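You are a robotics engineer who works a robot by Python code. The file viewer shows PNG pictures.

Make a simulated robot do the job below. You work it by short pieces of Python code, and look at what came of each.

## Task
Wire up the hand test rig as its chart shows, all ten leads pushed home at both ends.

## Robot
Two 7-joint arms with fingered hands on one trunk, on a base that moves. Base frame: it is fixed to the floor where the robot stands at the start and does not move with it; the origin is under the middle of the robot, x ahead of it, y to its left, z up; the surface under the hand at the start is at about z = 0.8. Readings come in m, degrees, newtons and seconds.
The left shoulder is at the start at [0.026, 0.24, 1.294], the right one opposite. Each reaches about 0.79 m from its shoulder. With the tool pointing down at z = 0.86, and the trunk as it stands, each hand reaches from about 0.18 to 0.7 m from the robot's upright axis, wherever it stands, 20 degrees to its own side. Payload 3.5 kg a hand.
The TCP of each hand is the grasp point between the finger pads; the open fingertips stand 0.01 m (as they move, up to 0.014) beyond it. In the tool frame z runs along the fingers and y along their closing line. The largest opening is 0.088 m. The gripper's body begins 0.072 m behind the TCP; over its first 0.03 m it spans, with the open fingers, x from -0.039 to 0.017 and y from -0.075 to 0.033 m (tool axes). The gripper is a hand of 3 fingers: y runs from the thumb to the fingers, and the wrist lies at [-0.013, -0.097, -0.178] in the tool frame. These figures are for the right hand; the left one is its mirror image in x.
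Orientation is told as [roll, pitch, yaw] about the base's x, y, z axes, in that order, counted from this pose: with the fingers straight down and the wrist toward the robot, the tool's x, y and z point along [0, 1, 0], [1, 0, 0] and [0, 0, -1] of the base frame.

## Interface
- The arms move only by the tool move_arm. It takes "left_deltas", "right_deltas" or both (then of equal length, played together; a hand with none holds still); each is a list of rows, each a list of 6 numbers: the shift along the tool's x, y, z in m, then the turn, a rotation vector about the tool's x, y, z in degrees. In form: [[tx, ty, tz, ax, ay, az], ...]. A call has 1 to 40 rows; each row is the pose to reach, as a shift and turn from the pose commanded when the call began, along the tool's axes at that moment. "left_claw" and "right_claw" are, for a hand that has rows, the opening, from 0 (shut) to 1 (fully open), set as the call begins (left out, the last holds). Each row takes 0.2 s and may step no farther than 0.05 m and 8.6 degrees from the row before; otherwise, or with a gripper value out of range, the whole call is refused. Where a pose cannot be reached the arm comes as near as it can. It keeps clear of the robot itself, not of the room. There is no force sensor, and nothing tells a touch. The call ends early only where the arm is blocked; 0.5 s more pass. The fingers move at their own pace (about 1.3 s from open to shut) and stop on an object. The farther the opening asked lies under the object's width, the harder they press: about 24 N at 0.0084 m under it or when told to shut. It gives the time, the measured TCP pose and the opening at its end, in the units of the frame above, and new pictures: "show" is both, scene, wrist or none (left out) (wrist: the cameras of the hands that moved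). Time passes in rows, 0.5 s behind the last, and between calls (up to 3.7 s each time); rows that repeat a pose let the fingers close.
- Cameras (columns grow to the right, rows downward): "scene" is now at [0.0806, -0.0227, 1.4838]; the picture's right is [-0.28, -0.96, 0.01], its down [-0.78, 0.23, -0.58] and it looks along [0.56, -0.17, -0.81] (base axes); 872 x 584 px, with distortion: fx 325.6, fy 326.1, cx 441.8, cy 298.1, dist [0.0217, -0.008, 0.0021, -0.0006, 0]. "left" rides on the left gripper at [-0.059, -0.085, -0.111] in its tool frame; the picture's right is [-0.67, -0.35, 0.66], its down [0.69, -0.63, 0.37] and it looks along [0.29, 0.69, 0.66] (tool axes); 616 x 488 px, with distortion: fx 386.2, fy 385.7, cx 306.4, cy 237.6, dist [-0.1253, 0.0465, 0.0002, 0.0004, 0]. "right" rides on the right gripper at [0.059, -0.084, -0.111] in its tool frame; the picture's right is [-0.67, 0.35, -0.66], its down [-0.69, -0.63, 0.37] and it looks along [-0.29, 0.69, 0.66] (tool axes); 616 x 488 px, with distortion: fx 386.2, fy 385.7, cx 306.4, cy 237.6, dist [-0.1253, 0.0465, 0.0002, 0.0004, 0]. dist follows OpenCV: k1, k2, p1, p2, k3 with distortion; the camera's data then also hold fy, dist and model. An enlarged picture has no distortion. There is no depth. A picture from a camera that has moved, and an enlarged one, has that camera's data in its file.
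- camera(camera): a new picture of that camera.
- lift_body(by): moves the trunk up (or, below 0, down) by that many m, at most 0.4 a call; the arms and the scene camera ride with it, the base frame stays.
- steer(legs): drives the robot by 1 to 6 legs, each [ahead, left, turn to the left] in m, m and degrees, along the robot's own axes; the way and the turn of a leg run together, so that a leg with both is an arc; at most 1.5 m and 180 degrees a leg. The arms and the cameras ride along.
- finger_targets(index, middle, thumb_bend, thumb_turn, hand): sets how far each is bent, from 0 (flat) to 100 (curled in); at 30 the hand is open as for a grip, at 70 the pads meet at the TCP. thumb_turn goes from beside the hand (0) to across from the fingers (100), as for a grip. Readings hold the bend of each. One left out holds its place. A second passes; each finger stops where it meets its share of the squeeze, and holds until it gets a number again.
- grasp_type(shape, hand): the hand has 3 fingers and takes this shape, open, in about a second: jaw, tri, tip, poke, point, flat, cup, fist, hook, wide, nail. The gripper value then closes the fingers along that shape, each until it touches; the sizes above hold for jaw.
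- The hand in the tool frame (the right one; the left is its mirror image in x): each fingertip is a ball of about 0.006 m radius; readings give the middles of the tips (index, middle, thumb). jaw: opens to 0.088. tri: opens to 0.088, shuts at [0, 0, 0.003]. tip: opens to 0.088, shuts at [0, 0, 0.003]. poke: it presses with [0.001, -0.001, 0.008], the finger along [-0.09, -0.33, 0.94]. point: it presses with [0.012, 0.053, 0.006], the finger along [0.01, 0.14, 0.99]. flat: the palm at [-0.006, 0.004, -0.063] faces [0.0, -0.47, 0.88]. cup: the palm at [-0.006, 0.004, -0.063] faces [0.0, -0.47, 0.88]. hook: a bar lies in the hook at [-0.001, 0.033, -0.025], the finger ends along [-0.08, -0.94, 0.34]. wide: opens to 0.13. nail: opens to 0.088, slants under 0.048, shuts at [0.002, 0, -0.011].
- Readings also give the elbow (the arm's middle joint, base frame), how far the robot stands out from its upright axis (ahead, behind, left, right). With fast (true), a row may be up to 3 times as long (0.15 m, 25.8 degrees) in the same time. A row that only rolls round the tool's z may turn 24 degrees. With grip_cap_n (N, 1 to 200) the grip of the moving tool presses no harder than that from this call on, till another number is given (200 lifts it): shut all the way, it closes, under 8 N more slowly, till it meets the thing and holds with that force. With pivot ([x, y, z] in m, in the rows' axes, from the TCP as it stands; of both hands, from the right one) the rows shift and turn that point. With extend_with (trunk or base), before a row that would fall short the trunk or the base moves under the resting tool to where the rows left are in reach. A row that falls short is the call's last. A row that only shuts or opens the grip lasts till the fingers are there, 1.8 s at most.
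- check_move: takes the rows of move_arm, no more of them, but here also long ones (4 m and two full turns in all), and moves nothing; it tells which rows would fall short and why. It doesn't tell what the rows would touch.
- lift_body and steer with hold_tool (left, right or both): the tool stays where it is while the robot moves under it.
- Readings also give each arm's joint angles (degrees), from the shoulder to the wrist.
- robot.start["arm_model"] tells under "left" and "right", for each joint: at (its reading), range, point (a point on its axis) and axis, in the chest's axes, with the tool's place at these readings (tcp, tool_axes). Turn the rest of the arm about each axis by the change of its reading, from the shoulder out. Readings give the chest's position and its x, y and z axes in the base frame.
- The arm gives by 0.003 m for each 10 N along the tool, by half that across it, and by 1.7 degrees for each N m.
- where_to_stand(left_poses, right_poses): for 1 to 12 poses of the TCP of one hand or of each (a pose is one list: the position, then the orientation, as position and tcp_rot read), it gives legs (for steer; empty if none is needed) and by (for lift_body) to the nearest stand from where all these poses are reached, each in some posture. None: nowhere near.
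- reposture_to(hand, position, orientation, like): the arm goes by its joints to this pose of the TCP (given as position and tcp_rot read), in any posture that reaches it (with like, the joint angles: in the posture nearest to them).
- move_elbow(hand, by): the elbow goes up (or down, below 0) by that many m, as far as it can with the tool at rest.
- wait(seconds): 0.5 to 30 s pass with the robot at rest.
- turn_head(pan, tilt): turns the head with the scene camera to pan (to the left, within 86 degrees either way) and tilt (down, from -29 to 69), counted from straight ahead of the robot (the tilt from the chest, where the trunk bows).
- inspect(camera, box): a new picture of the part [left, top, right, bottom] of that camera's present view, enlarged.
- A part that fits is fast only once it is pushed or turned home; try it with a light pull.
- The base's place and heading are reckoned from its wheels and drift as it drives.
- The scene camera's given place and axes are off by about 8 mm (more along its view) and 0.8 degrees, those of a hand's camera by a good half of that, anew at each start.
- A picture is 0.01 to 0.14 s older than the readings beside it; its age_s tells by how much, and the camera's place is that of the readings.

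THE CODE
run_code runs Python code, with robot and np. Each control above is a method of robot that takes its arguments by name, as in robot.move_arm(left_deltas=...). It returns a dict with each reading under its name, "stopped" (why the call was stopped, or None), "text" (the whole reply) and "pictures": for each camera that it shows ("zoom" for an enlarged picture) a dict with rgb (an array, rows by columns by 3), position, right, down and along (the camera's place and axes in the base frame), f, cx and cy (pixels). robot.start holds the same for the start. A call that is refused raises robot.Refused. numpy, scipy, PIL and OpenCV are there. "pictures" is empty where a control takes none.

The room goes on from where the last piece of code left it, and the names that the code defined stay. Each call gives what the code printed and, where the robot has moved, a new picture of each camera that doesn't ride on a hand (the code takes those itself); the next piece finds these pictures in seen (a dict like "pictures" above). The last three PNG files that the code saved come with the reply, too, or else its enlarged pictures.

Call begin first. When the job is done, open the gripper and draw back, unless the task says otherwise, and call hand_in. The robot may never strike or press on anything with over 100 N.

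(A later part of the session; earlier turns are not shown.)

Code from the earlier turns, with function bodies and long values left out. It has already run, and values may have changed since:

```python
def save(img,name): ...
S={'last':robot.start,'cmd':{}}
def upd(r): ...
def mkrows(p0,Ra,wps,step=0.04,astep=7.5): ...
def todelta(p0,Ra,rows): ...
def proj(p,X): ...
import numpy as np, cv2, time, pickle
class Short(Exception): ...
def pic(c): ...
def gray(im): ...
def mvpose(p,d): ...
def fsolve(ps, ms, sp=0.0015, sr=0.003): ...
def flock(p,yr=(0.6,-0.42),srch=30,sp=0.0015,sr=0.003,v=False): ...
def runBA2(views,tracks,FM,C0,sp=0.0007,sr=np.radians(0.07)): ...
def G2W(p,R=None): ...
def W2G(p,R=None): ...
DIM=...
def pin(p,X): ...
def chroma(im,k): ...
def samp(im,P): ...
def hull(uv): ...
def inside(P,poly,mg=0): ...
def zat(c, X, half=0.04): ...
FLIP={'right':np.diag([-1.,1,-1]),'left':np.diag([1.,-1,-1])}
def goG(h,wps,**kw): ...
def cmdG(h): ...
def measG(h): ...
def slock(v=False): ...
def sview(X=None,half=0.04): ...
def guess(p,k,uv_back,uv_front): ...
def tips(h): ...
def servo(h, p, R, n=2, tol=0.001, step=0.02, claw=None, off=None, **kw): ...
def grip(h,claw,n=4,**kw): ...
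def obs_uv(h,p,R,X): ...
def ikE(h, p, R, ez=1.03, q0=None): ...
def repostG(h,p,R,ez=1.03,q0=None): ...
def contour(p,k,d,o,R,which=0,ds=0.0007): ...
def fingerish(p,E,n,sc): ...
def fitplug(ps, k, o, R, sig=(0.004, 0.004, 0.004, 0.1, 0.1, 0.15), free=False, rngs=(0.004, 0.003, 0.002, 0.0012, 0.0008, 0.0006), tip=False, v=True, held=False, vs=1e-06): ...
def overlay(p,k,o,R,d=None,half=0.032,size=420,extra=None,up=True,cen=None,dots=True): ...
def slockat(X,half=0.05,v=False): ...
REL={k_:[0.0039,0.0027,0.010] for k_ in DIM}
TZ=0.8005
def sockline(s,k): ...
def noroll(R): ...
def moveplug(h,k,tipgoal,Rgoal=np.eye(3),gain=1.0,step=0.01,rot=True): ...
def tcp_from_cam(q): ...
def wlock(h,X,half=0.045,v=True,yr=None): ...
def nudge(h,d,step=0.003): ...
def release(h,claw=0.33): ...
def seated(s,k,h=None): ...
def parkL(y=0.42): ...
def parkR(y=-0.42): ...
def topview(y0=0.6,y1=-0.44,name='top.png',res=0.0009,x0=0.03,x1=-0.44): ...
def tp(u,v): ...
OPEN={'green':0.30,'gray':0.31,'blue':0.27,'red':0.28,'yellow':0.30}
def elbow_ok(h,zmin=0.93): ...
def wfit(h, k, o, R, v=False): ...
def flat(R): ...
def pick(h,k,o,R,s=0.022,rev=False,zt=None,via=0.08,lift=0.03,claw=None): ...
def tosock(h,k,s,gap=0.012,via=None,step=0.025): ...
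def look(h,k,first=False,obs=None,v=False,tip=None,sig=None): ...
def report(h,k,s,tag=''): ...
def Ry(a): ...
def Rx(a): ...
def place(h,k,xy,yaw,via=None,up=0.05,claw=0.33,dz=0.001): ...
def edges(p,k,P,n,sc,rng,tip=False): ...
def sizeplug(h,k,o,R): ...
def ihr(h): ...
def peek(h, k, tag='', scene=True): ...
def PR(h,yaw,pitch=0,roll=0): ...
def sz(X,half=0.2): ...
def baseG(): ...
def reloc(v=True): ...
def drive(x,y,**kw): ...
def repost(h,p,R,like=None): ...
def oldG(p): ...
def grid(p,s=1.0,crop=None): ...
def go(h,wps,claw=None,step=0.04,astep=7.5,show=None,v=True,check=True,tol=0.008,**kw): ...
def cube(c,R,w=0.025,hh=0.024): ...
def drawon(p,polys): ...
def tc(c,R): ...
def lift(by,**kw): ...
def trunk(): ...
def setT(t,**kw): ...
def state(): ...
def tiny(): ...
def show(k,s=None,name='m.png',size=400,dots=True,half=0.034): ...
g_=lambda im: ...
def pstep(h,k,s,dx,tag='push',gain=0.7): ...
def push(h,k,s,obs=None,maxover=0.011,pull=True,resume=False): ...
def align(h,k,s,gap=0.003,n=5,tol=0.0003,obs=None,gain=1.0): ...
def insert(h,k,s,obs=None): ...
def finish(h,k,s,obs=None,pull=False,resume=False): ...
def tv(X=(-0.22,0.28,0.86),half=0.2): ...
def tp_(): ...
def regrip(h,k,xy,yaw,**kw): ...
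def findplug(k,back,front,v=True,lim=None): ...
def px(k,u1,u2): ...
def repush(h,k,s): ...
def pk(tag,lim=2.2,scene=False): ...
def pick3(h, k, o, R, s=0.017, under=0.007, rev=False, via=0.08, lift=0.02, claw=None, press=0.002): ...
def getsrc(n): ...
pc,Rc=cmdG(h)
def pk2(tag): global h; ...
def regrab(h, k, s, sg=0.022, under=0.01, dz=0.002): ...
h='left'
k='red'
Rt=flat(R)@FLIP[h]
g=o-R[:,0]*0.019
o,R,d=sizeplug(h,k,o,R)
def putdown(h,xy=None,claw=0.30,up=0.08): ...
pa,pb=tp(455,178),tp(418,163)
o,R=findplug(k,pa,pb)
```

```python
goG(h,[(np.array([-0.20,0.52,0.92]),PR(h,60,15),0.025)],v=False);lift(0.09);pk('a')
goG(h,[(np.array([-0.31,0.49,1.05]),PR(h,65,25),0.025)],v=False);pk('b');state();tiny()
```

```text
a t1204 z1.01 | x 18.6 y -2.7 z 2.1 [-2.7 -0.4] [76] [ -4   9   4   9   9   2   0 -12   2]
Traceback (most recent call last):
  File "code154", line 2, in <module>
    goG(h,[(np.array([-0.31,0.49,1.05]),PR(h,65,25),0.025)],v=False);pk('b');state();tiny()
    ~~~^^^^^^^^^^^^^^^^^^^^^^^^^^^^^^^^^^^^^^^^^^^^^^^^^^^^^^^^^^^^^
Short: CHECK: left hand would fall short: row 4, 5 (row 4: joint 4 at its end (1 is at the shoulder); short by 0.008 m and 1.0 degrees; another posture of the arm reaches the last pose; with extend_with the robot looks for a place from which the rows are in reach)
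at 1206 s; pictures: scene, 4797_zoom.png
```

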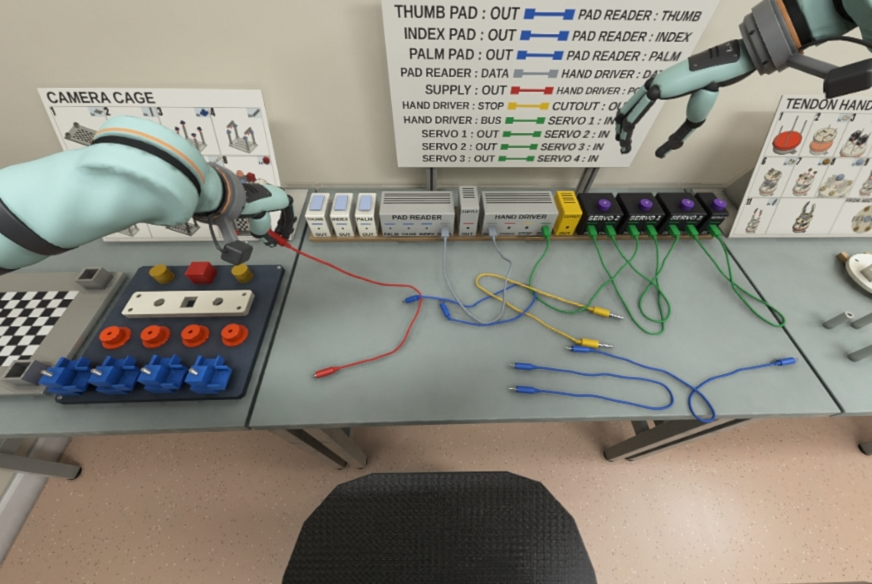

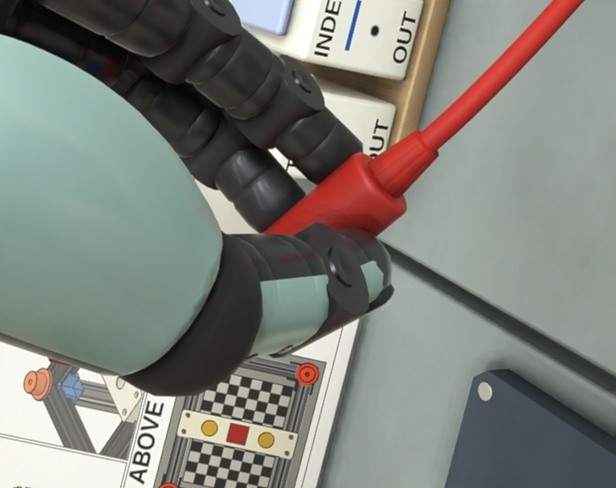

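```python
goG(h,[(np.array([-0.27,0.53,0.95]),PR(h,70,10),0.025),(np.array([-0.285,0.53,0.84]),PR(h,80,0),0.025)],v=False);pk('b')
putdown(h,up=0.12)
goG(h,[(np.array([-0.2,0.56,1.05]),PR(h,30))],v=False)
_=topview(0.6,-0.1,res=0.0007)
```

```text
b t1213 z0.84 | x 18.9 y -2.4 z 3.3 [-6.3 -0.9] [78] [ -4   9   4   9   9   4   0 -11   2]
at 1220 s; pictures: scene, top.png
```

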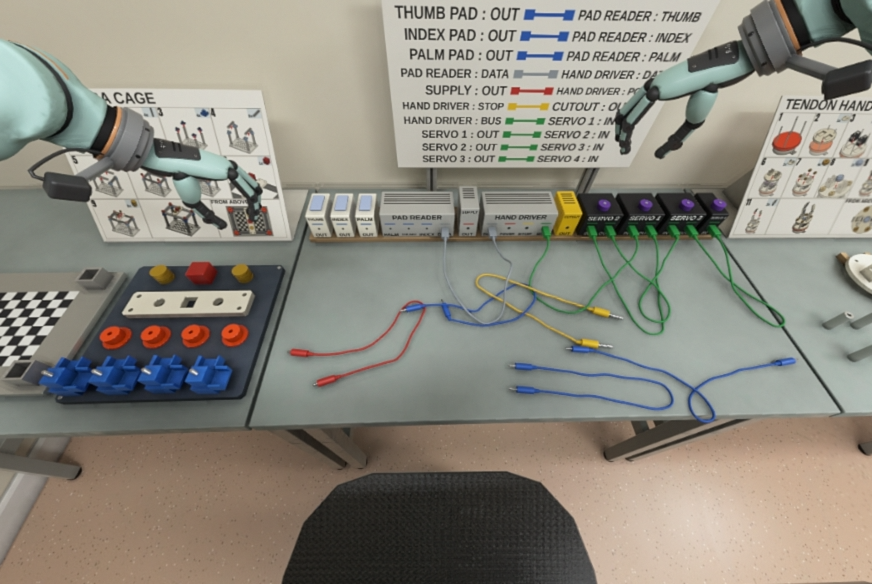

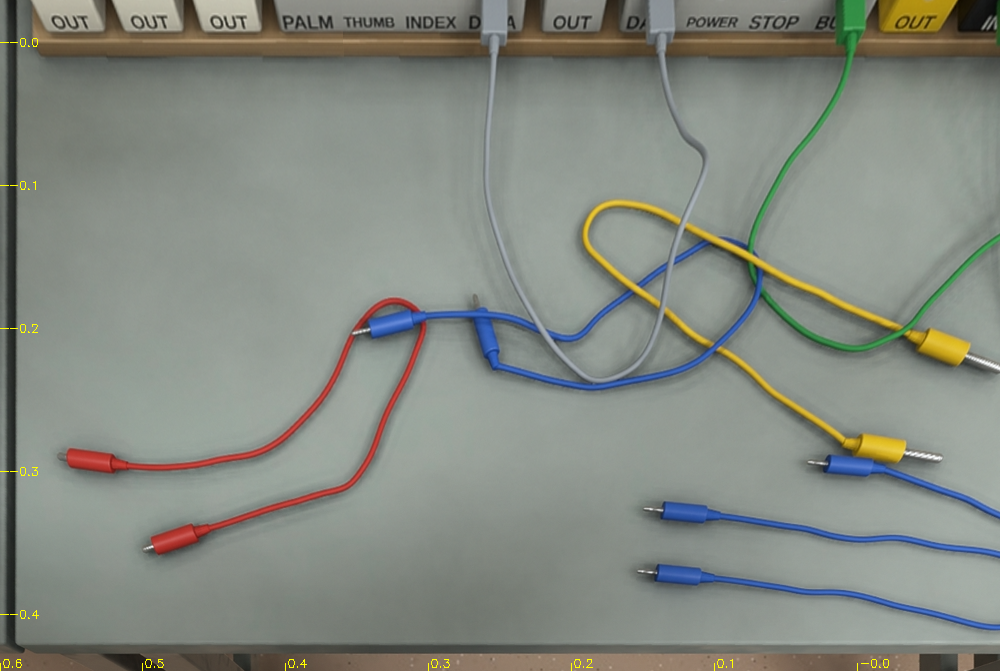

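```python
h='right';k='blue'
pa,pb=tp(490,350),tp(479,312)
setT(-0.2);o,R=findplug(k,pa,pb,lim=0.6)
goG(h,[(np.array([-0.22,0.15,0.97]),PR(h,10))],v=False)
pick(h,k,o,R,s=0.0205,tilt=0,under=0.007,press=0.003,lift=0.004);pk('up')
pc,Rc=cmdG(h);goG(h,[(pc-R[:,0]*0.05+[0,0,0.005],Rc,0.012)],v=False);pk('b');state();show(k,size=300)
```

```text
find blue [-0.189   0.2644  0.8064] yaw 17 pitch 0.4  {0: 470} [106] med 0.07
pick n 73 wrist-scene [ 1.7 -1.3  0.1] move [  1.4  -0.3 -15.1]
pick n 83 wrist-scene [ 0.5 -0.8  0. ] move [-0.9  0.2 -6.4]
grip z 0.8111 w 0.0095 0.0077 [[5.4, 5.0, 3.0], [-9.0, 10.7, 4.1], [-0.6, -11.7, 2.1]]
up t1233 z0.81 | x -20.5 y -0.0 z 2.2 [0. 0.] [0] [  5   5   3  -9  11   4  -1 -12   2]
Traceback (most recent call last):
  File "code156", line 5, in <module>
    pick(h,k,o,R,s=0.0205,tilt=0,under=0.007,press=0.003,lift=0.004);pk('up')
                                                                     ~~^^^^^^
  File "code112", line 6, in pk
    if S['fitq']['n'][0]<20: show(k,size=300);raise Short('lost')
                                              ^^^^^^^^^^^^^^^^^^^
Short: lost
at 1234 s; pictures: scene, m.png
```

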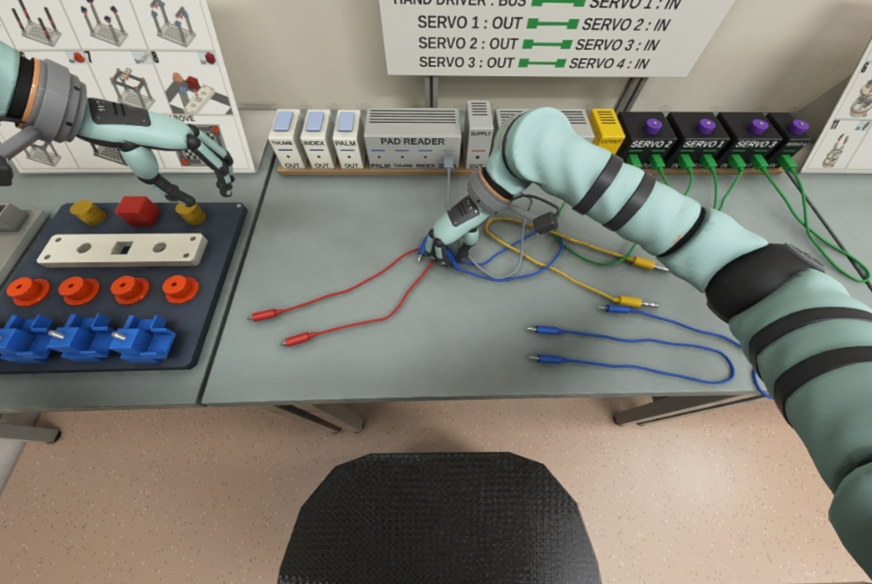

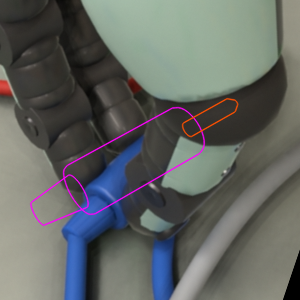

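```python
X=measG(h)[0];p1=zat(h,X,0.05);p2=sview(X,0.05);save(np.hstack([p1['rgb'],cv2.resize(p2['rgb'],(729,488))]),'m.png');print(X)
```

```text
[-0.2084  0.2583  0.8115]
at 1234 s; pictures: m.png
```

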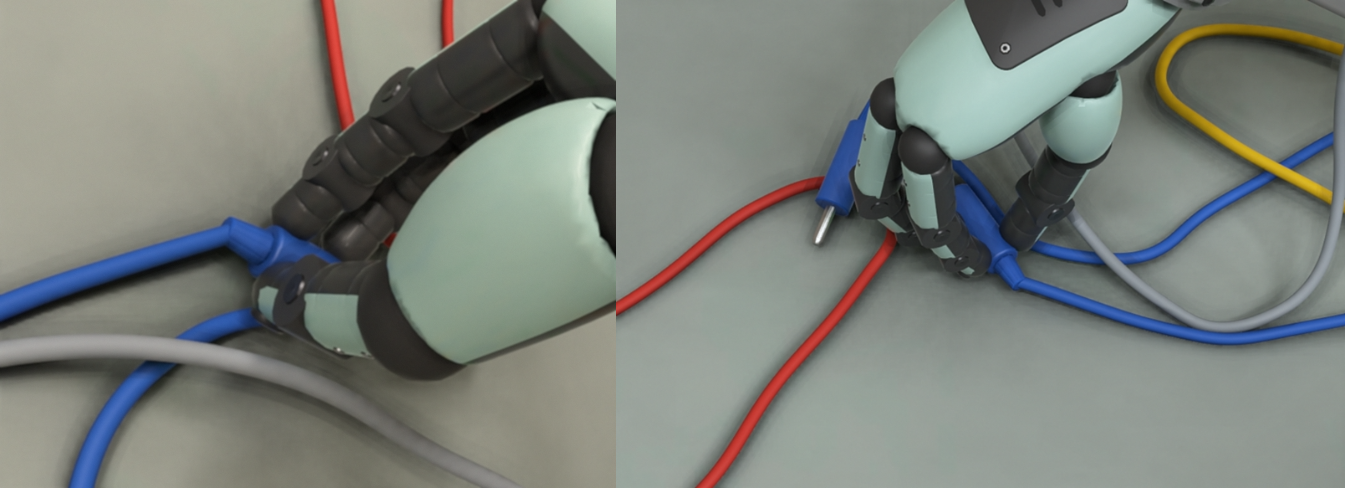

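```python
grip(h,0.25,n=3);nudge(h,[0,0,0.05],0.012);goG(h,[(np.array([-0.2,0.05,0.98]),PR(h,-10))],v=False)
_=topview(0.5,0.0,res=0.0005,x0=-0.05,x1=-0.36)
```

```text
at 1241 s; pictures: scene, top.png
```

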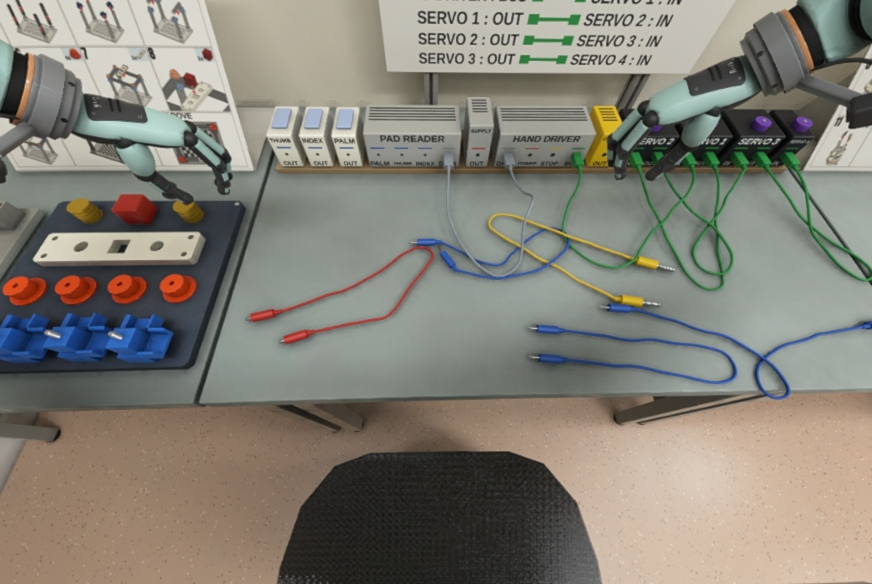

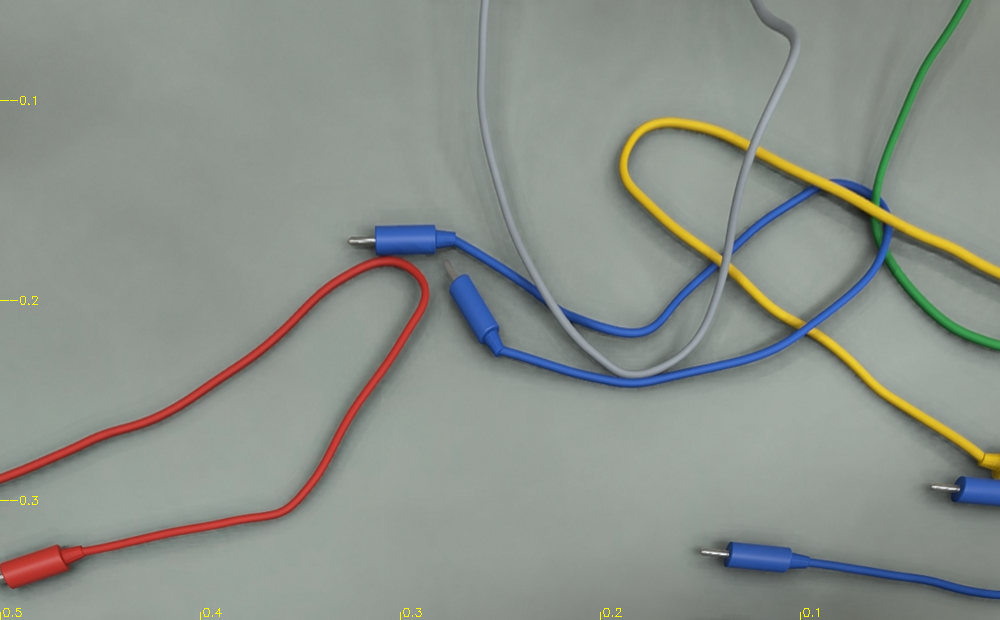

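```python
o,R=findplug(k,tp(488,334),tp(459,283))
pick(h,k,o,R,s=0.020,tilt=0,under=0.007,press=0.003,lift=0.012,claw=0.22);pk('up')
pc,Rc=cmdG(h);goG(h,[(pc+[-0.06,-0.03,0.02],PR(h,10),0.015)],v=False);pk('b');state();show(k,size=300)
```

```text
find blue [-0.1919  0.2709  0.8064] yaw 31 pitch 0.7  {0: 351} [123] med 0.20
pick n 71 wrist-scene [-0.  -0.4 -0. ] move [  1.2   0.8 -14.5]
pick n 79 wrist-scene [ 1.5 -0.6  0.1] move [-0.4 -1.1 -6.5]
grip z 0.8086 w 0.0072 0.0059 [[4.2, 8.7, 3.0], [-8.8, 9.9, 3.3], [1.3, -11.0, 3.2]]
up t1250 z0.82 | x -18.2 y -1.8 z 2.6 [ 2.3 -1.7] [64] [  4   9   3  -9  10   3   1 -11   3]
b t1253 z0.84 | x -18.8 y -1.3 z 3.8 [ 0.6 -2.7] [62] [  5   9   4 -10   9   4   1 -11   3]
trunk -0.200 base [-0.688  0.286 -0.848] l [-0.201  0.561  0.95 ] ez 1.09 J [50, 89, -27, 112, 130, -74, -4] r [-0.268  0.229  0.838] ez 0.96 J [61, 46, -46, 113, 114, -87, -7]
at 1253 s; pictures: scene, m.png
```

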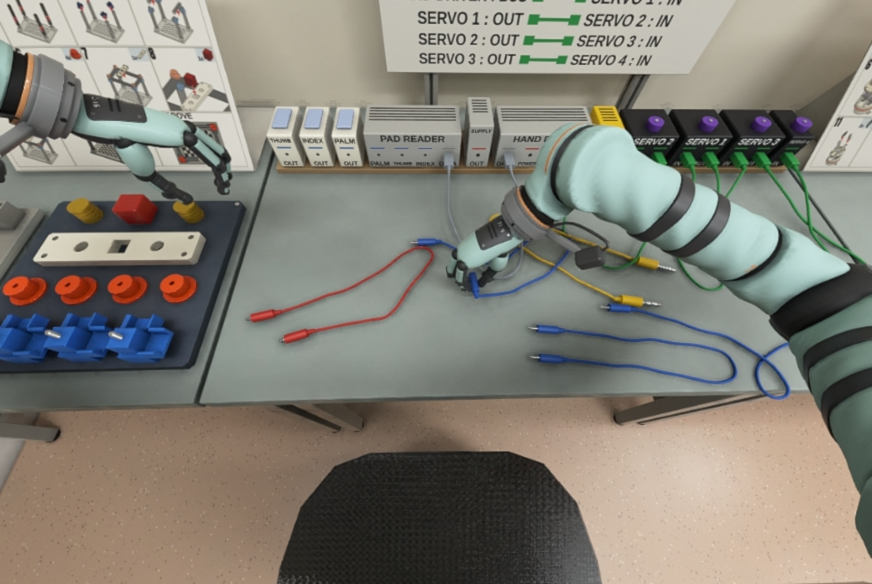

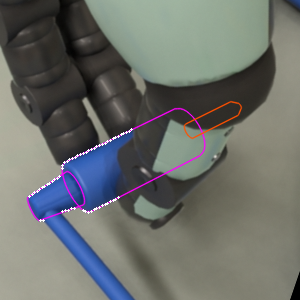

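```python
goG(h,[(np.array([-0.26,0.17,0.92]),PR(h,0,10),0.025),(np.array([-0.23,0.05,0.94]),PR(h,-35,10),0.025),(np.array([-0.24,-0.08,0.91]),PR(h,-65,10),0.025)],v=False);pk('a');state()
_=topview(0.42,-0.14,res=0.0007,x0=0.0,x1=-0.40)
```

```text
a t1260 z0.91 | x -19.2 y -0.7 z 5.1 [-1.6 -3.5] [66] [  5   9   2  -9   8   4   0 -10   2]
trunk -0.200 base [-0.688  0.286 -0.848] l [-0.202  0.56   0.95 ] ez 1.09 J [50, 89, -27, 112, 130, -74, -4] r [-0.239 -0.078  0.908] ez 1.21 J [10, 117, -10, 128, 87, -36, 35]
at 1259 s; pictures: scene, top.png
```

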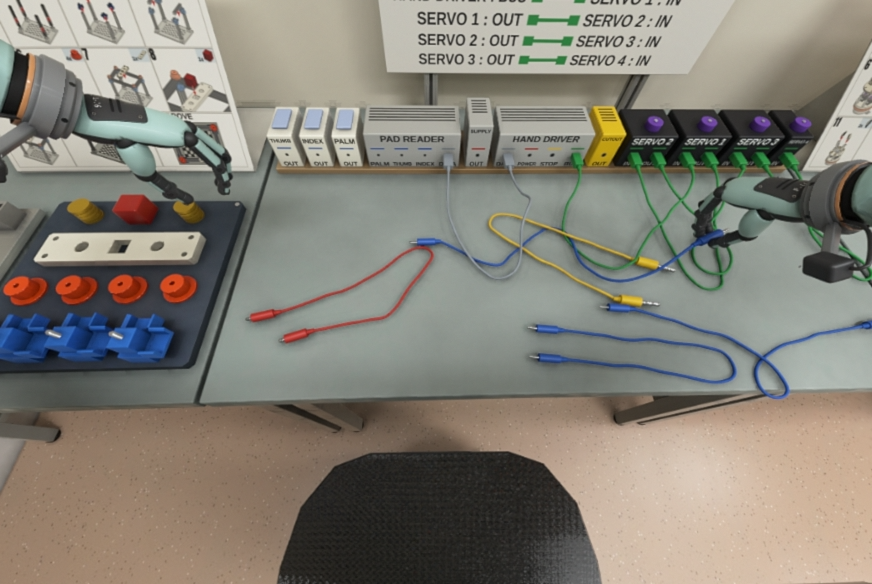

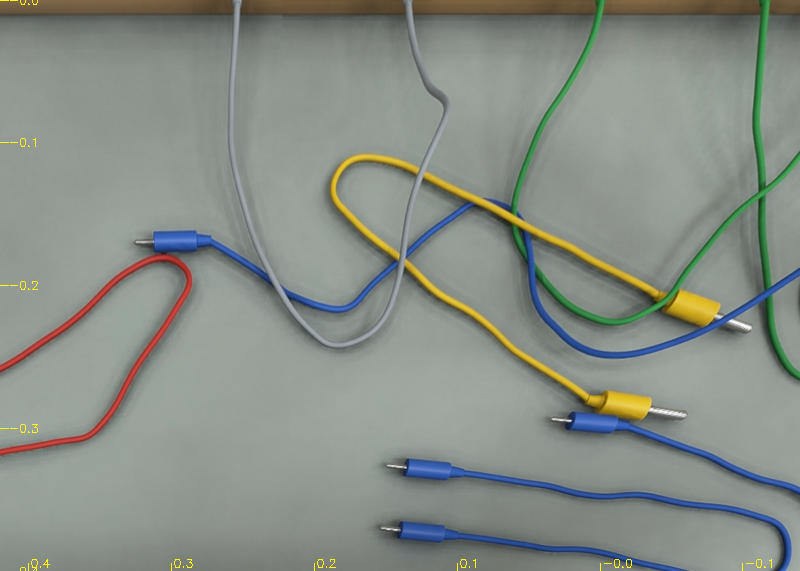

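```python
goG(h,[(np.array([-0.275,-0.09,0.86]),PR(h,-65,5),0.025)],v=False)
goG('left',[(np.array([-0.2,0.56,1.0]),PR('left',30))],v=False)
bb=baseG();drive(-0.70,bb[1]-0.14);reloc(False);pk('a')
_=topview(0.36,-0.24,res=0.0007,x0=0.0,x1=-0.40)
```

```text
base [-0.699  0.14  -0.948]
a t1264 z0.86 | x -19.2 y -0.5 z 5.7 [-2.  -4.6] [66] [  5   9   2  -9   8   4   2 -12   2]
at 1264 s; pictures: scene, top.png
```

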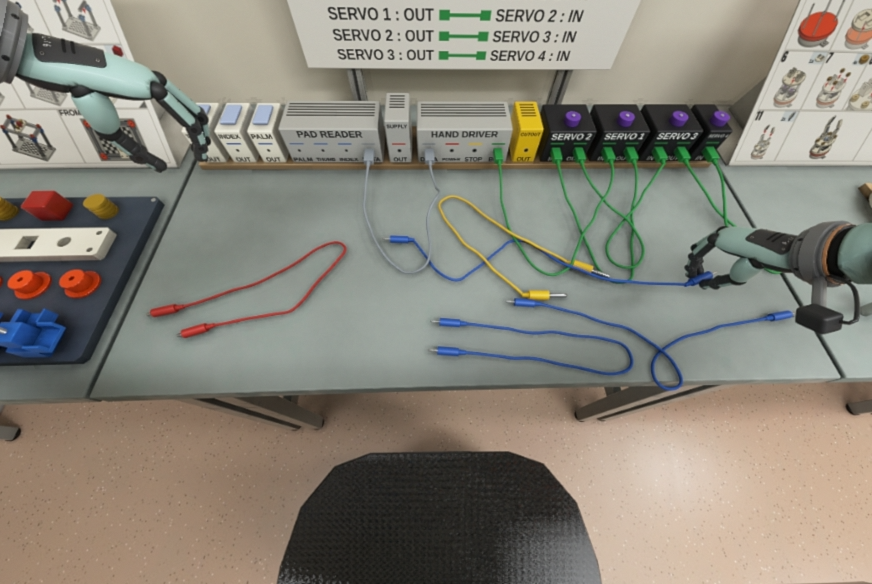

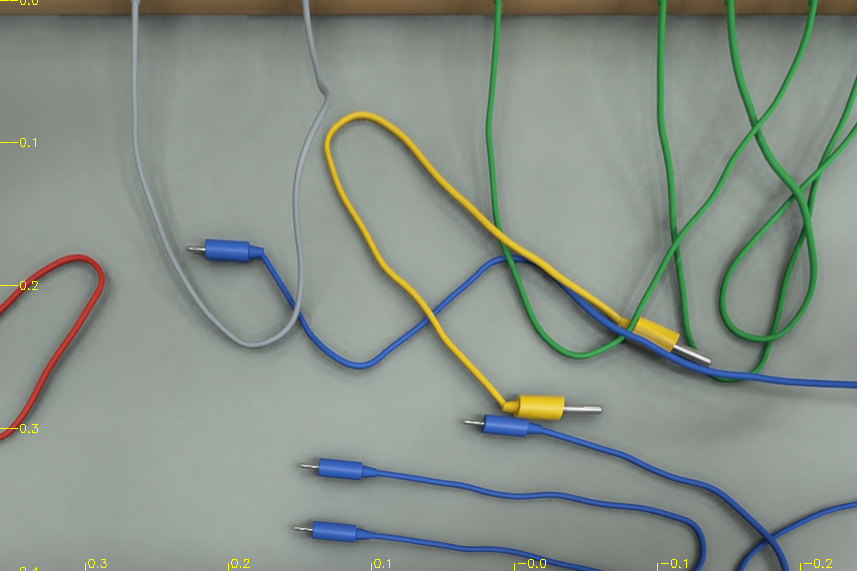

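```python
putdown(h,up=0.09,claw=0.27)
setT(-0.04,hold_tool='right');drive(-0.74,0.05,hold_tool='right');reloc(False);state()
def chk(h,wps):
    p0,Ra=S['cmd'][h];rows=mkrows(p0,Ra,[G2W(w[0],w[1]) for w in wps],0.05,8)
    print(len(rows),robot.check_move(**{h+'_deltas':todelta(p0,Ra,rows[:40])})['text'][:300])
path=[(np.array([-0.28,-0.29,0.95]),PR(h,-65,25)),(np.array([-0.27,-0.31,1.15]),PR(h,-60,45)),(np.array([-0.27,-0.26,1.36]),PR(h,-50,55))]
chk(h,path)
chk(h,path+[(np.array([-0.31,-0.05,1.2]),PR(h,-20,45)),(np.array([-0.32,0.15,0.95]),PR(h,10,20)),(np.array([-0.32,0.26,0.84]),PR(h,25,0))])
tiny()
```

```text
base [-0.747  0.053 -0.842]
trunk -0.041 base [-0.744  0.055 -0.879] l [-0.251  0.325  1.157] ez 1.26 J [58, 76, -35, 98, 132, -86, -1] r [-0.288 -0.23   0.892] ez 1.10 J [22, 59, -35, 109, 60, -63, 36]
13 every row is in reach
right fingertips at the last pose, as now bent (base frame): [[0.394, -0.382, 1.355], [0.398, -0.389, 1.366], [0.363, -0.398, 1.359]]
30 right hand would fall short: row 30 (row 30: the arm would meet the robot's body; short by 0.021 m and 3.0 degrees; the last pose is in reach with the trunk moved by -0.15 m; with extend_with the robot looks for a place from which the rows are in reach)
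right fingertips at the last pose, as now bent
at 1275 s; pictures: scene
```

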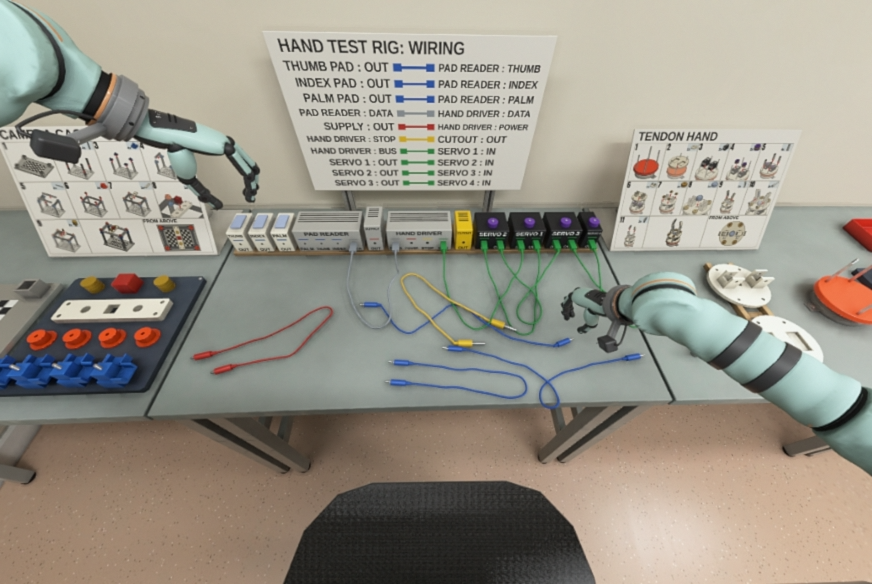

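```python
upd(robot.grasp_type(shape='nail',hand='right'));ims=[]
for c in(0.5,0.25,0.12,0.0):
    r=grip(h,c,n=4);print(c,r['right_gripper_width'],np.round(tips(h)*1000,1).ravel())
    if c in(0.25,0.12): ims.append(zat(h,measG(h)[0]+[0,0,0.01],0.045)['rgb']);ims.append(cv2.resize(sview(measG(h)[0]+[0,0,0.02],0.06)['rgb'],(729,488)))
save(np.vstack([np.hstack(ims[:2]),np.hstack(ims[2:])]),'m.png')
```

```text
0.5 0.0442 [ -1.   27.6 -10.7  -8.2  -3.1 -39.8   0.7 -29.3 -11. ]
0.25 0.0226 [  2.3  16.4 -11.4  -8.2  -3.1 -39.8   2.9 -18.1 -12.5]
0.12 0.0094 [  3.2  11.3 -10.2  -8.2  -3.1 -39.8   1.5 -11.5 -11.2]
0.0 0.0 [  3.9   2.5 -11.   -6.6  -3.6 -44.6   1.5  -4.3 -12. ]
at 1284 s; pictures: scene, m.png
```

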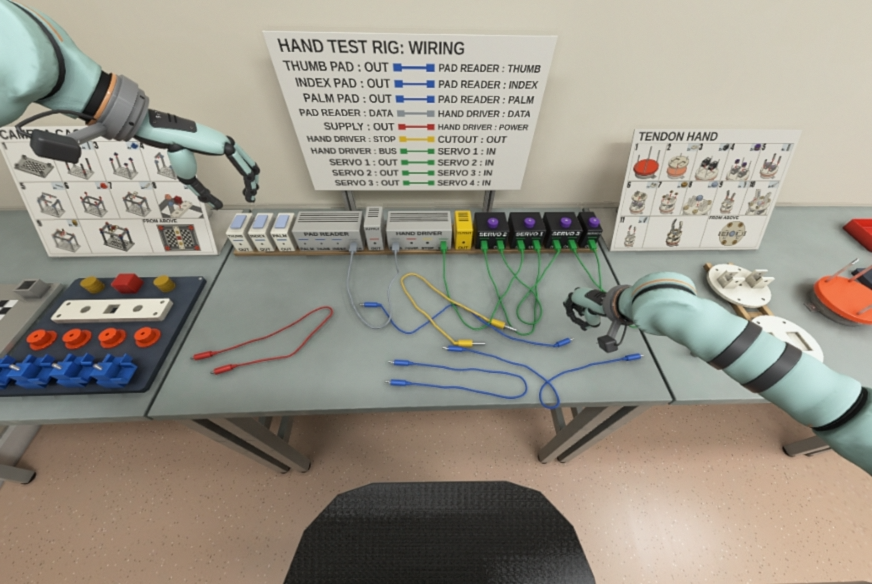

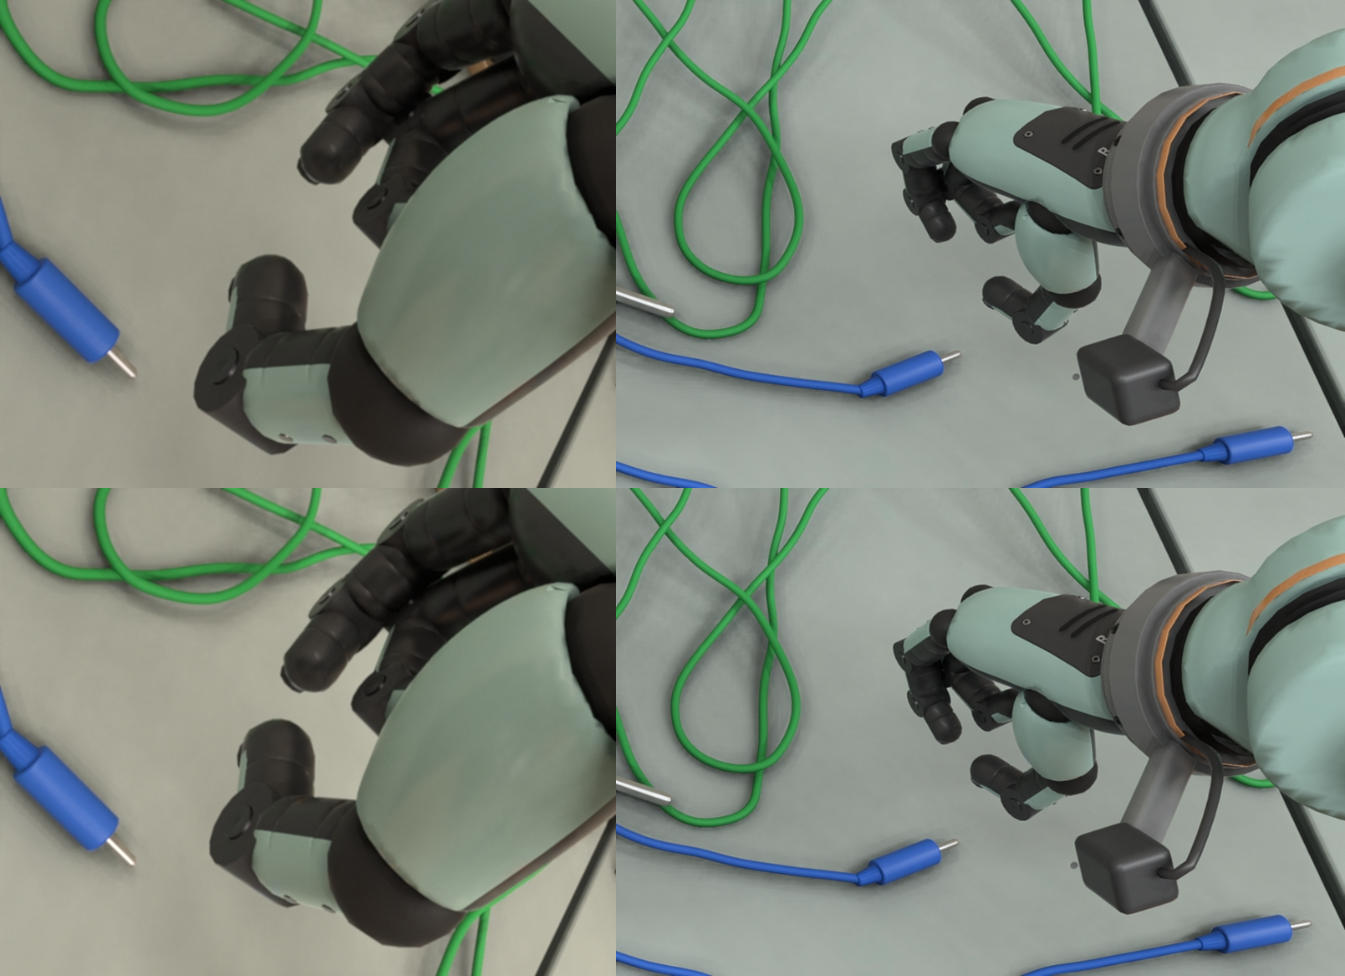

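```python
upd(robot.grasp_type(shape='jaw',hand='right'));grip(h,0.3,n=3)
o,R=px(k,(557,344),(571,340))
pick(h,k,o,R,s=0.020,tilt=0,under=0.007,press=0.004,lift=0.012,claw=0.25);pk('up')
if S['ih'][0][2]<0.0036:
    goG(h,path,step=0.05,astep=8,v=False);f1=pic('scene');w1=zat(h,measG(h)[0],0.04)
    goG(h,[(np.array([-0.32,-0.05,1.2]),PR(h,-25,45)),(np.array([-0.31,0.13,0.95]),PR(h,0,20)),(np.array([-0.30,0.21,0.85]),PR(h,5,0))],step=0.05,astep=8,v=False,check=False)
    save(np.hstack([f1['rgb'],cv2.resize(w1['rgb'],(737,584))]),'top.png');pk('end')
```

```text
find blue [-0.2827 -0.2487  0.8064] yaw -70 pitch -0.5  {0: 260} [132] med 0.36
pick n 79 wrist-scene [ 1.9  0.6 -0.2] move [  4.5  -2.  -16.3]
pick n 89 wrist-scene [3.8 0.  0.2] move [ 0.3  0.5 -5.9]
grip z 0.8090 w 0.0136 0.013 [[6.1, 9.9, 1.5], [-9.4, 11.2, 3.0], [0.9, -8.0, 0.6]]
up t1293 z0.82 | x -18.2 y 0.9 z 2.3 [-0.7  1.2] [68] [ 6 10  2 -9 11  3  1 -8  1]
end t1304 z0.85 | x -18.2 y 0.9 z 2.3 [-0.7  1.2] [0] [ 5  8  3 -9  8  3  0 -8  3]
Traceback (most recent call last):
  File "code164", line 7, in <module>
    save(np.hstack([f1['rgb'],cv2.resize(w1['rgb'],(737,584))]),'top.png');pk('end')
                                                                           ~~^^^^^^^
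  File "code112", line 6, in pk
    if S['fitq']['n'][0]<20: show(k,size=300);raise Short('lost')
                                              ^^^^^^^^^^^^^^^^^^^
Short: lost
at 1304 s; pictures: scene, top.png, m.png
```

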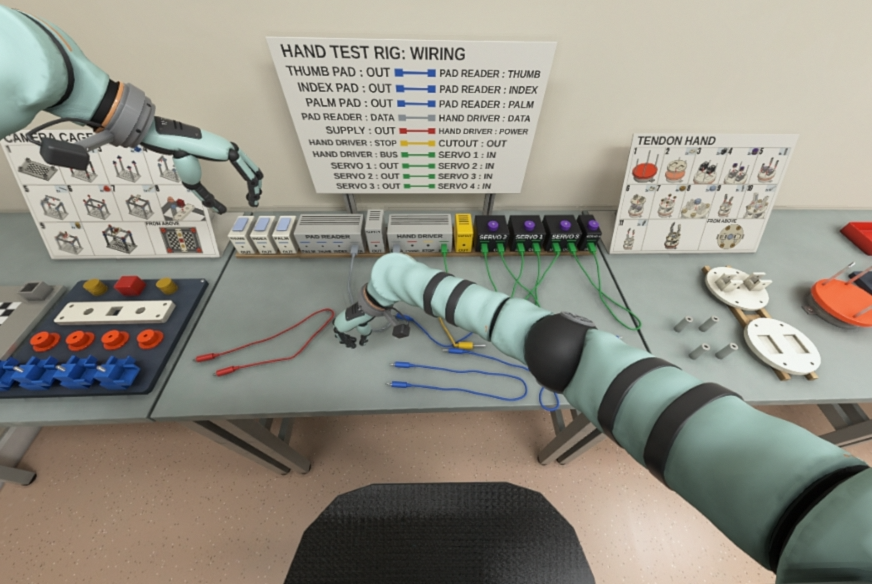

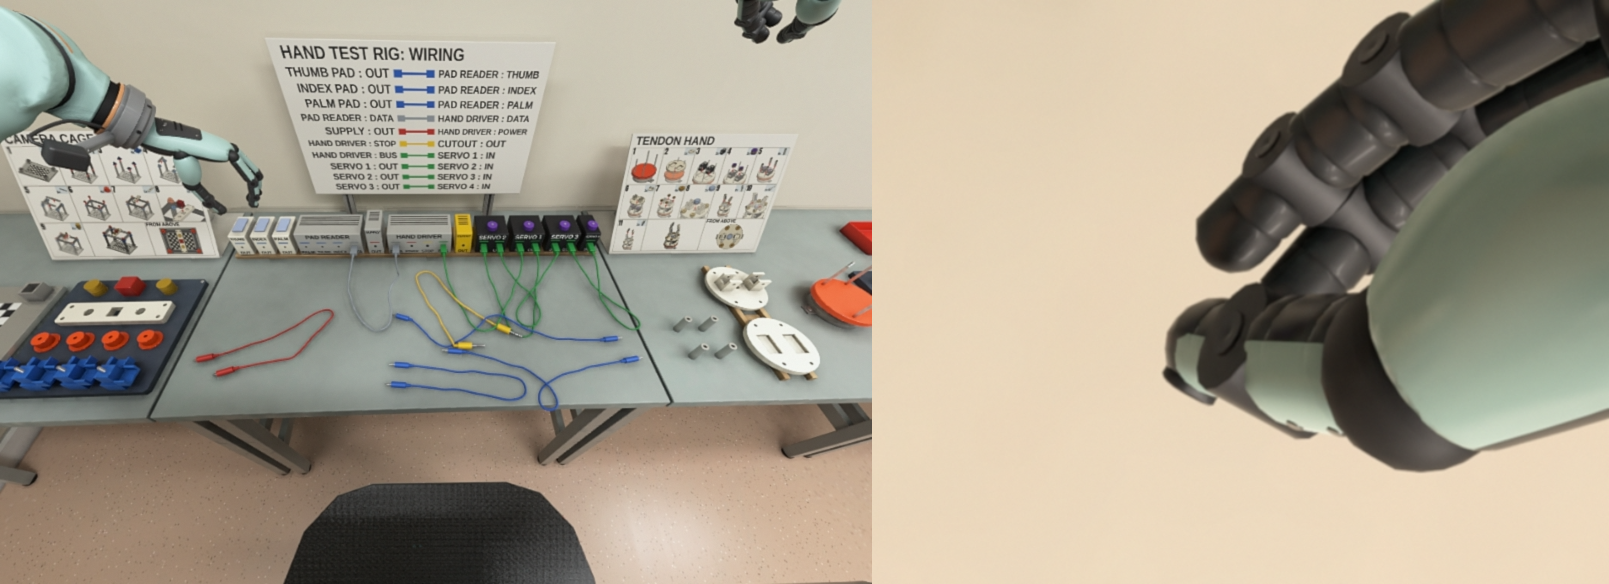

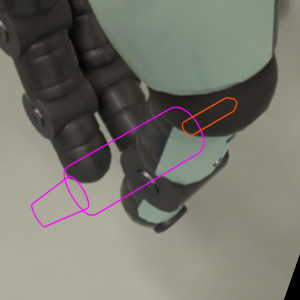

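```python
goG(h,[(np.array([-0.28,0.1,0.98]),PR(h,0)),(np.array([-0.2,-0.35,1.1]),PR(h,-20))],claw=0.3,v=False)
setT(-0.17);drive(-0.70,-0.08);reloc(False)
_=topview(0.24,-0.44,res=0.0006)
```

```text
base [-0.697 -0.084 -0.879]
at 1313 s; pictures: scene, top.png
```

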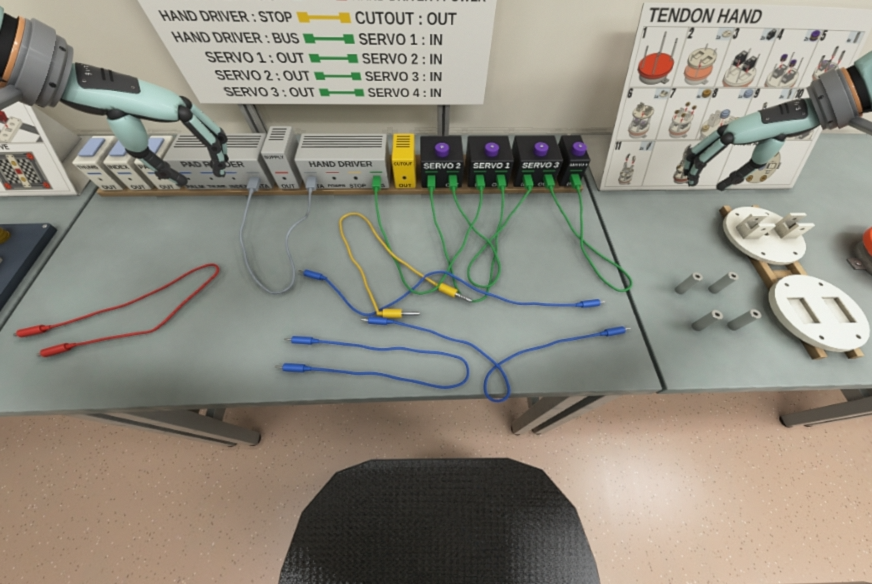

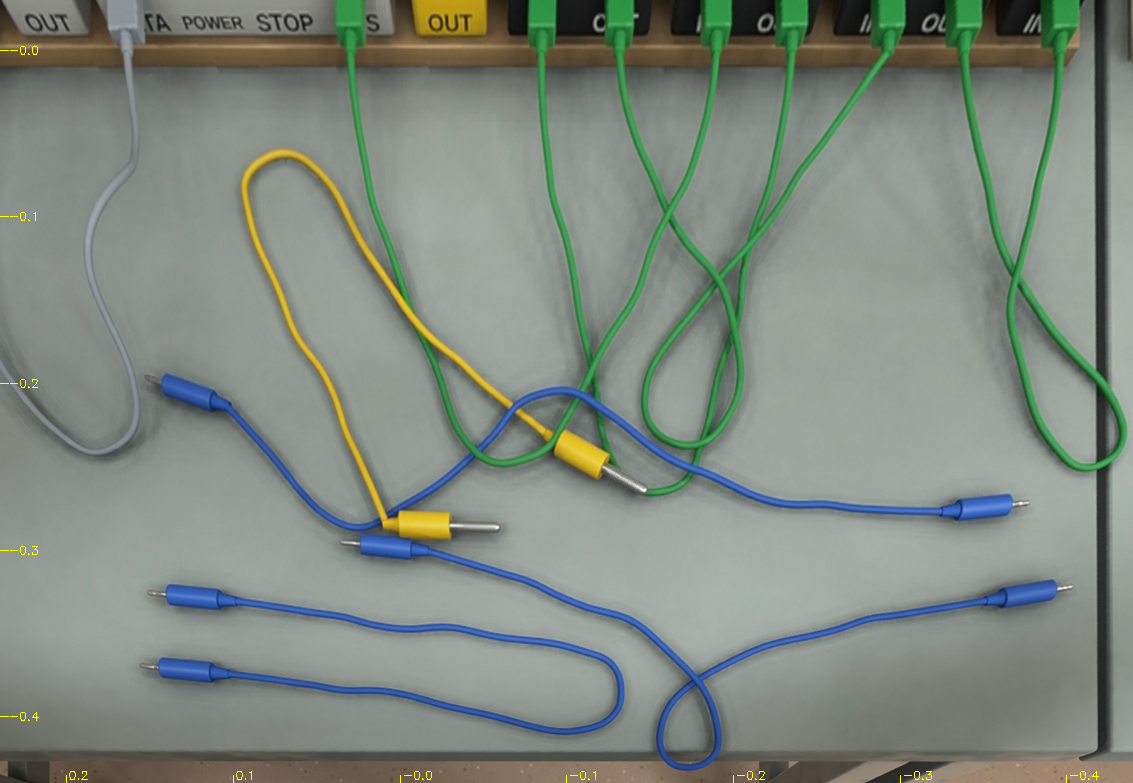

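```python
pa,pb=tp(212,402),tp(165,384);pg=tp(441,388)
drive(-0.70,0.10);reloc(False)
h='left';k='blue';o,R=findplug(k,pa,pb)
goG(h,[(np.array([-0.2,0.2,0.95]),PR(h,60))],v=False)
f_=sview();print(pg)
g=np.r_[pg[:2],TZ+0.0095];Rt=PR('right',15)
goG('right',[(np.array([-0.2,-0.1,0.96]),Rt),(g+[0,0,0.03],Rt,0.02)],claw=0.14,v=False);elbow_ok('right')
p1=zat('right',g,0.05);pt,_=tcp_from_cam(p1);uv=proj(p1,[np.r_[pt[:2],TZ+0.002]])[0];im=p1['rgb'].copy();cv2.circle(im,tuple(int(v) for v in uv),5,(255,0,255),2);save(im,'m.png');state()
```

```text
base [-0.701  0.103 -1.431]
find blue [-0.2009  0.1398  0.8063] yaw 71 pitch 1.1  {0: 245} [130] med 0.38
[-0.2028 -0.0246  0.806 ]
trunk -0.170 base [-0.699  0.098 -1.496] l [-0.201  0.199  0.946] ez 1.09 J [72, 61, -52, 123, 85, -87, 74] r [-0.201 -0.027  0.838] ez 0.98 J [57, 40, -37, 86, 124, -102, -30]
at 1321 s; pictures: scene, m.png
```

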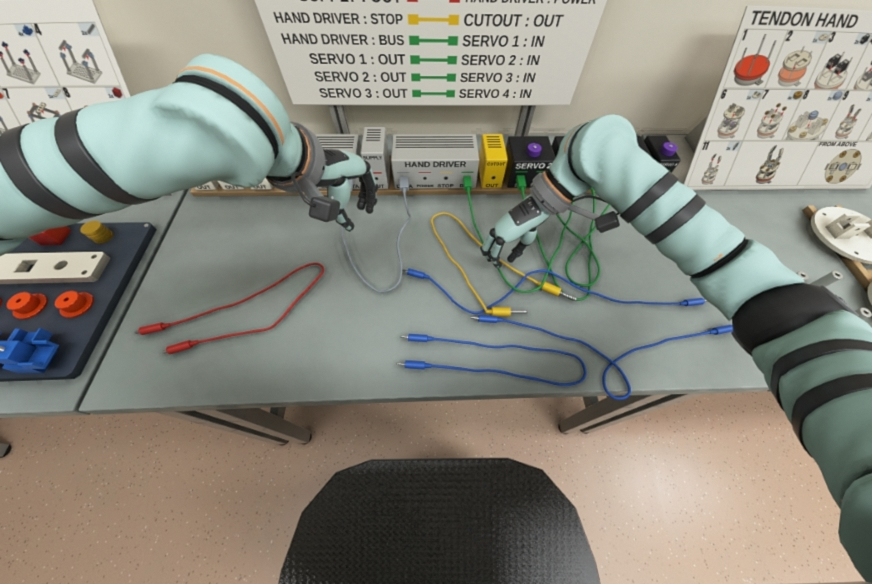

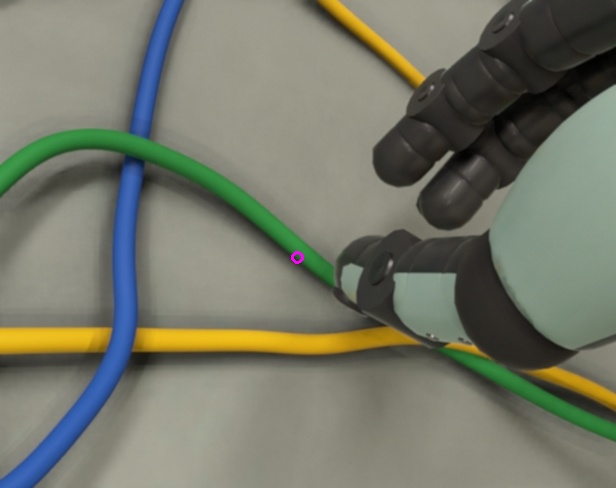

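```python
pt,_=tcp_from_cam(zat('right',g,0.05));nudge('right',[0,0.001,TZ+0.0095-pt[2]],0.006);grip('right',0.09,n=3)
h='left';pick(h,k,o,R,s=0.020,tilt=0,under=0.007,press=0.003,lift=0.015,claw=0.25);pk('up')
goG(h,[(np.array([-0.215,0.19,0.835]),PR(h,75),0.015),(np.array([-0.215,0.33,0.83]),PR(h,80),0.02)],v=False);pk('a')
_=topview(0.5,-0.3,res=0.0008)
```

```text
pick n 81 wrist-scene [-2.8 -1.5 -0.2] move [ -3.9   0.2 -14.4]
pick n 81 wrist-scene [-4.  -1.2 -0.4] move [-0.5  0.6 -7.7]
grip z 0.8081 w 0.0135 0.0091 [[-10.4, 8.7, 2.5], [8.1, 10.2, 3.3], [-0.8, -9.5, 0.5]]
up t1333 z0.82 | x 18.8 y -3.0 z 9.9 [-13.4 -10.8] [74] [-10   9   2   8  10   3  -1 -10   0]
Traceback (most recent call last):
  File "code167", line 2, in <module>
    h='left';pick(h,k,o,R,s=0.020,tilt=0,under=0.007,press=0.003,lift=0.015,claw=0.25);pk('up')
                                                                                       ~~^^^^^^
  File "code112", line 7, in pk
    if abs(c[2]*1000-3)>lim+1.5 or abs(a[1])>20: show(k,size=300);raise Short('slipping')
                                                                  ^^^^^^^^^^^^^^^^^^^^^^^
Short: slipping
at 1333 s; pictures: scene, m.png
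```

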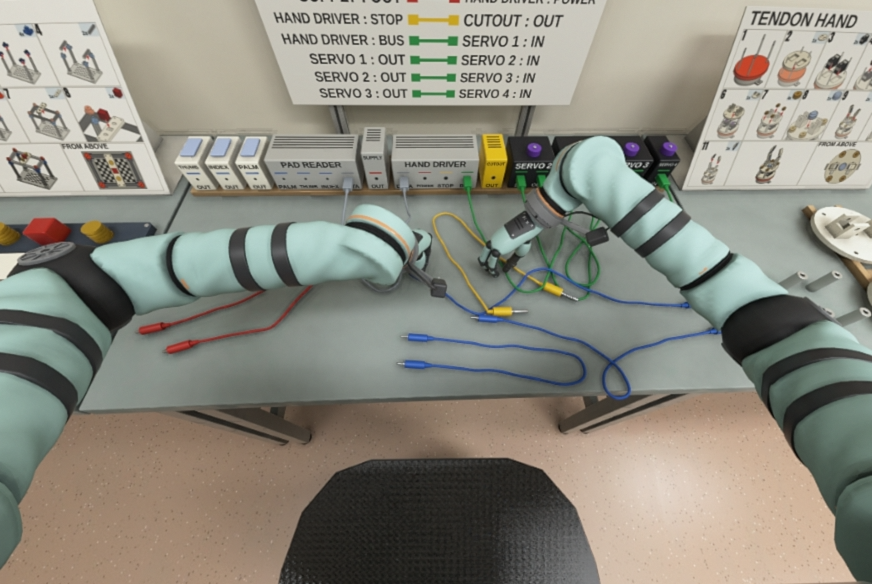

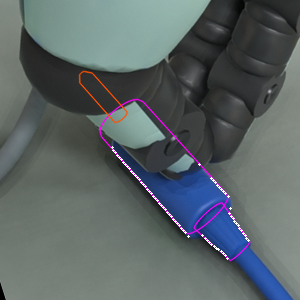

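```python
def repick(h,k,o,R,tries=3,zmax=0.0042,**kw):
    kw={**dict(s=0.019,tilt=0,under=0.007,press=0.003,lift=0.012,claw=0.25,via=0.05),**kw}
    for i in range(tries):
        pick(h,k,o,R,**kw)
        try:
            pk('up')
            if S['ih'][0][2]<zmax and abs(ihr(h)[1:]).max()<8: return True
        except Short as e: print(e)
        nudge(h,[0,0,-kw['lift']+0.003],0.005);grip(h,kw['claw'],n=3);nudge(h,[0,0,0.035],0.012);o,R=wplug(h,k,o,R)
    return False
def wplug(h,k,o,R):
    # find the lying plug again with the hand's camera, in the frame of the readings
    p=zat(h,o-R[:,0]*0.018,0.045);R=flat(R);o=np.r_[o[:2],TZ+DIM[k][2]/2]
    o1,R1,d=fitplug([p],k,o,R,sig=(.006,.006,3e-4,.01,.01,.25),rngs=(.006,.004,.003,.002,.0012,.0008,.0006),held=True,v=False);S['ps']=[p];S['plug']=(o1,R1)
    print('wplug',np.round(o1,4),'yaw %.0f'%np.degrees(np.arctan2(R1[1,0],R1[0,0])),S['fitq']['n'],'%.2f'%S['fitq']['med'])
    if S['fitq']['n'][0]<45: show(k,size=300);raise Short('no plug')
    return o1,R1
nudge(h,[0,0,-0.010],0.005);grip(h,0.27,n=3);nudge(h,[0,0,0.035],0.012);o,R=wplug(h,k,o,R);show(k,size=400);print(np.round(tips(h)*1000,1).ravel())
```

```text
wplug [-0.2033  0.1359  0.8062] yaw 56 [98] 0.15
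[ -4.5  17.9   3.3   9.1  17.1   3.   -0.2 -18.4   1.6]
at 1337 s; pictures: scene, m.png
```

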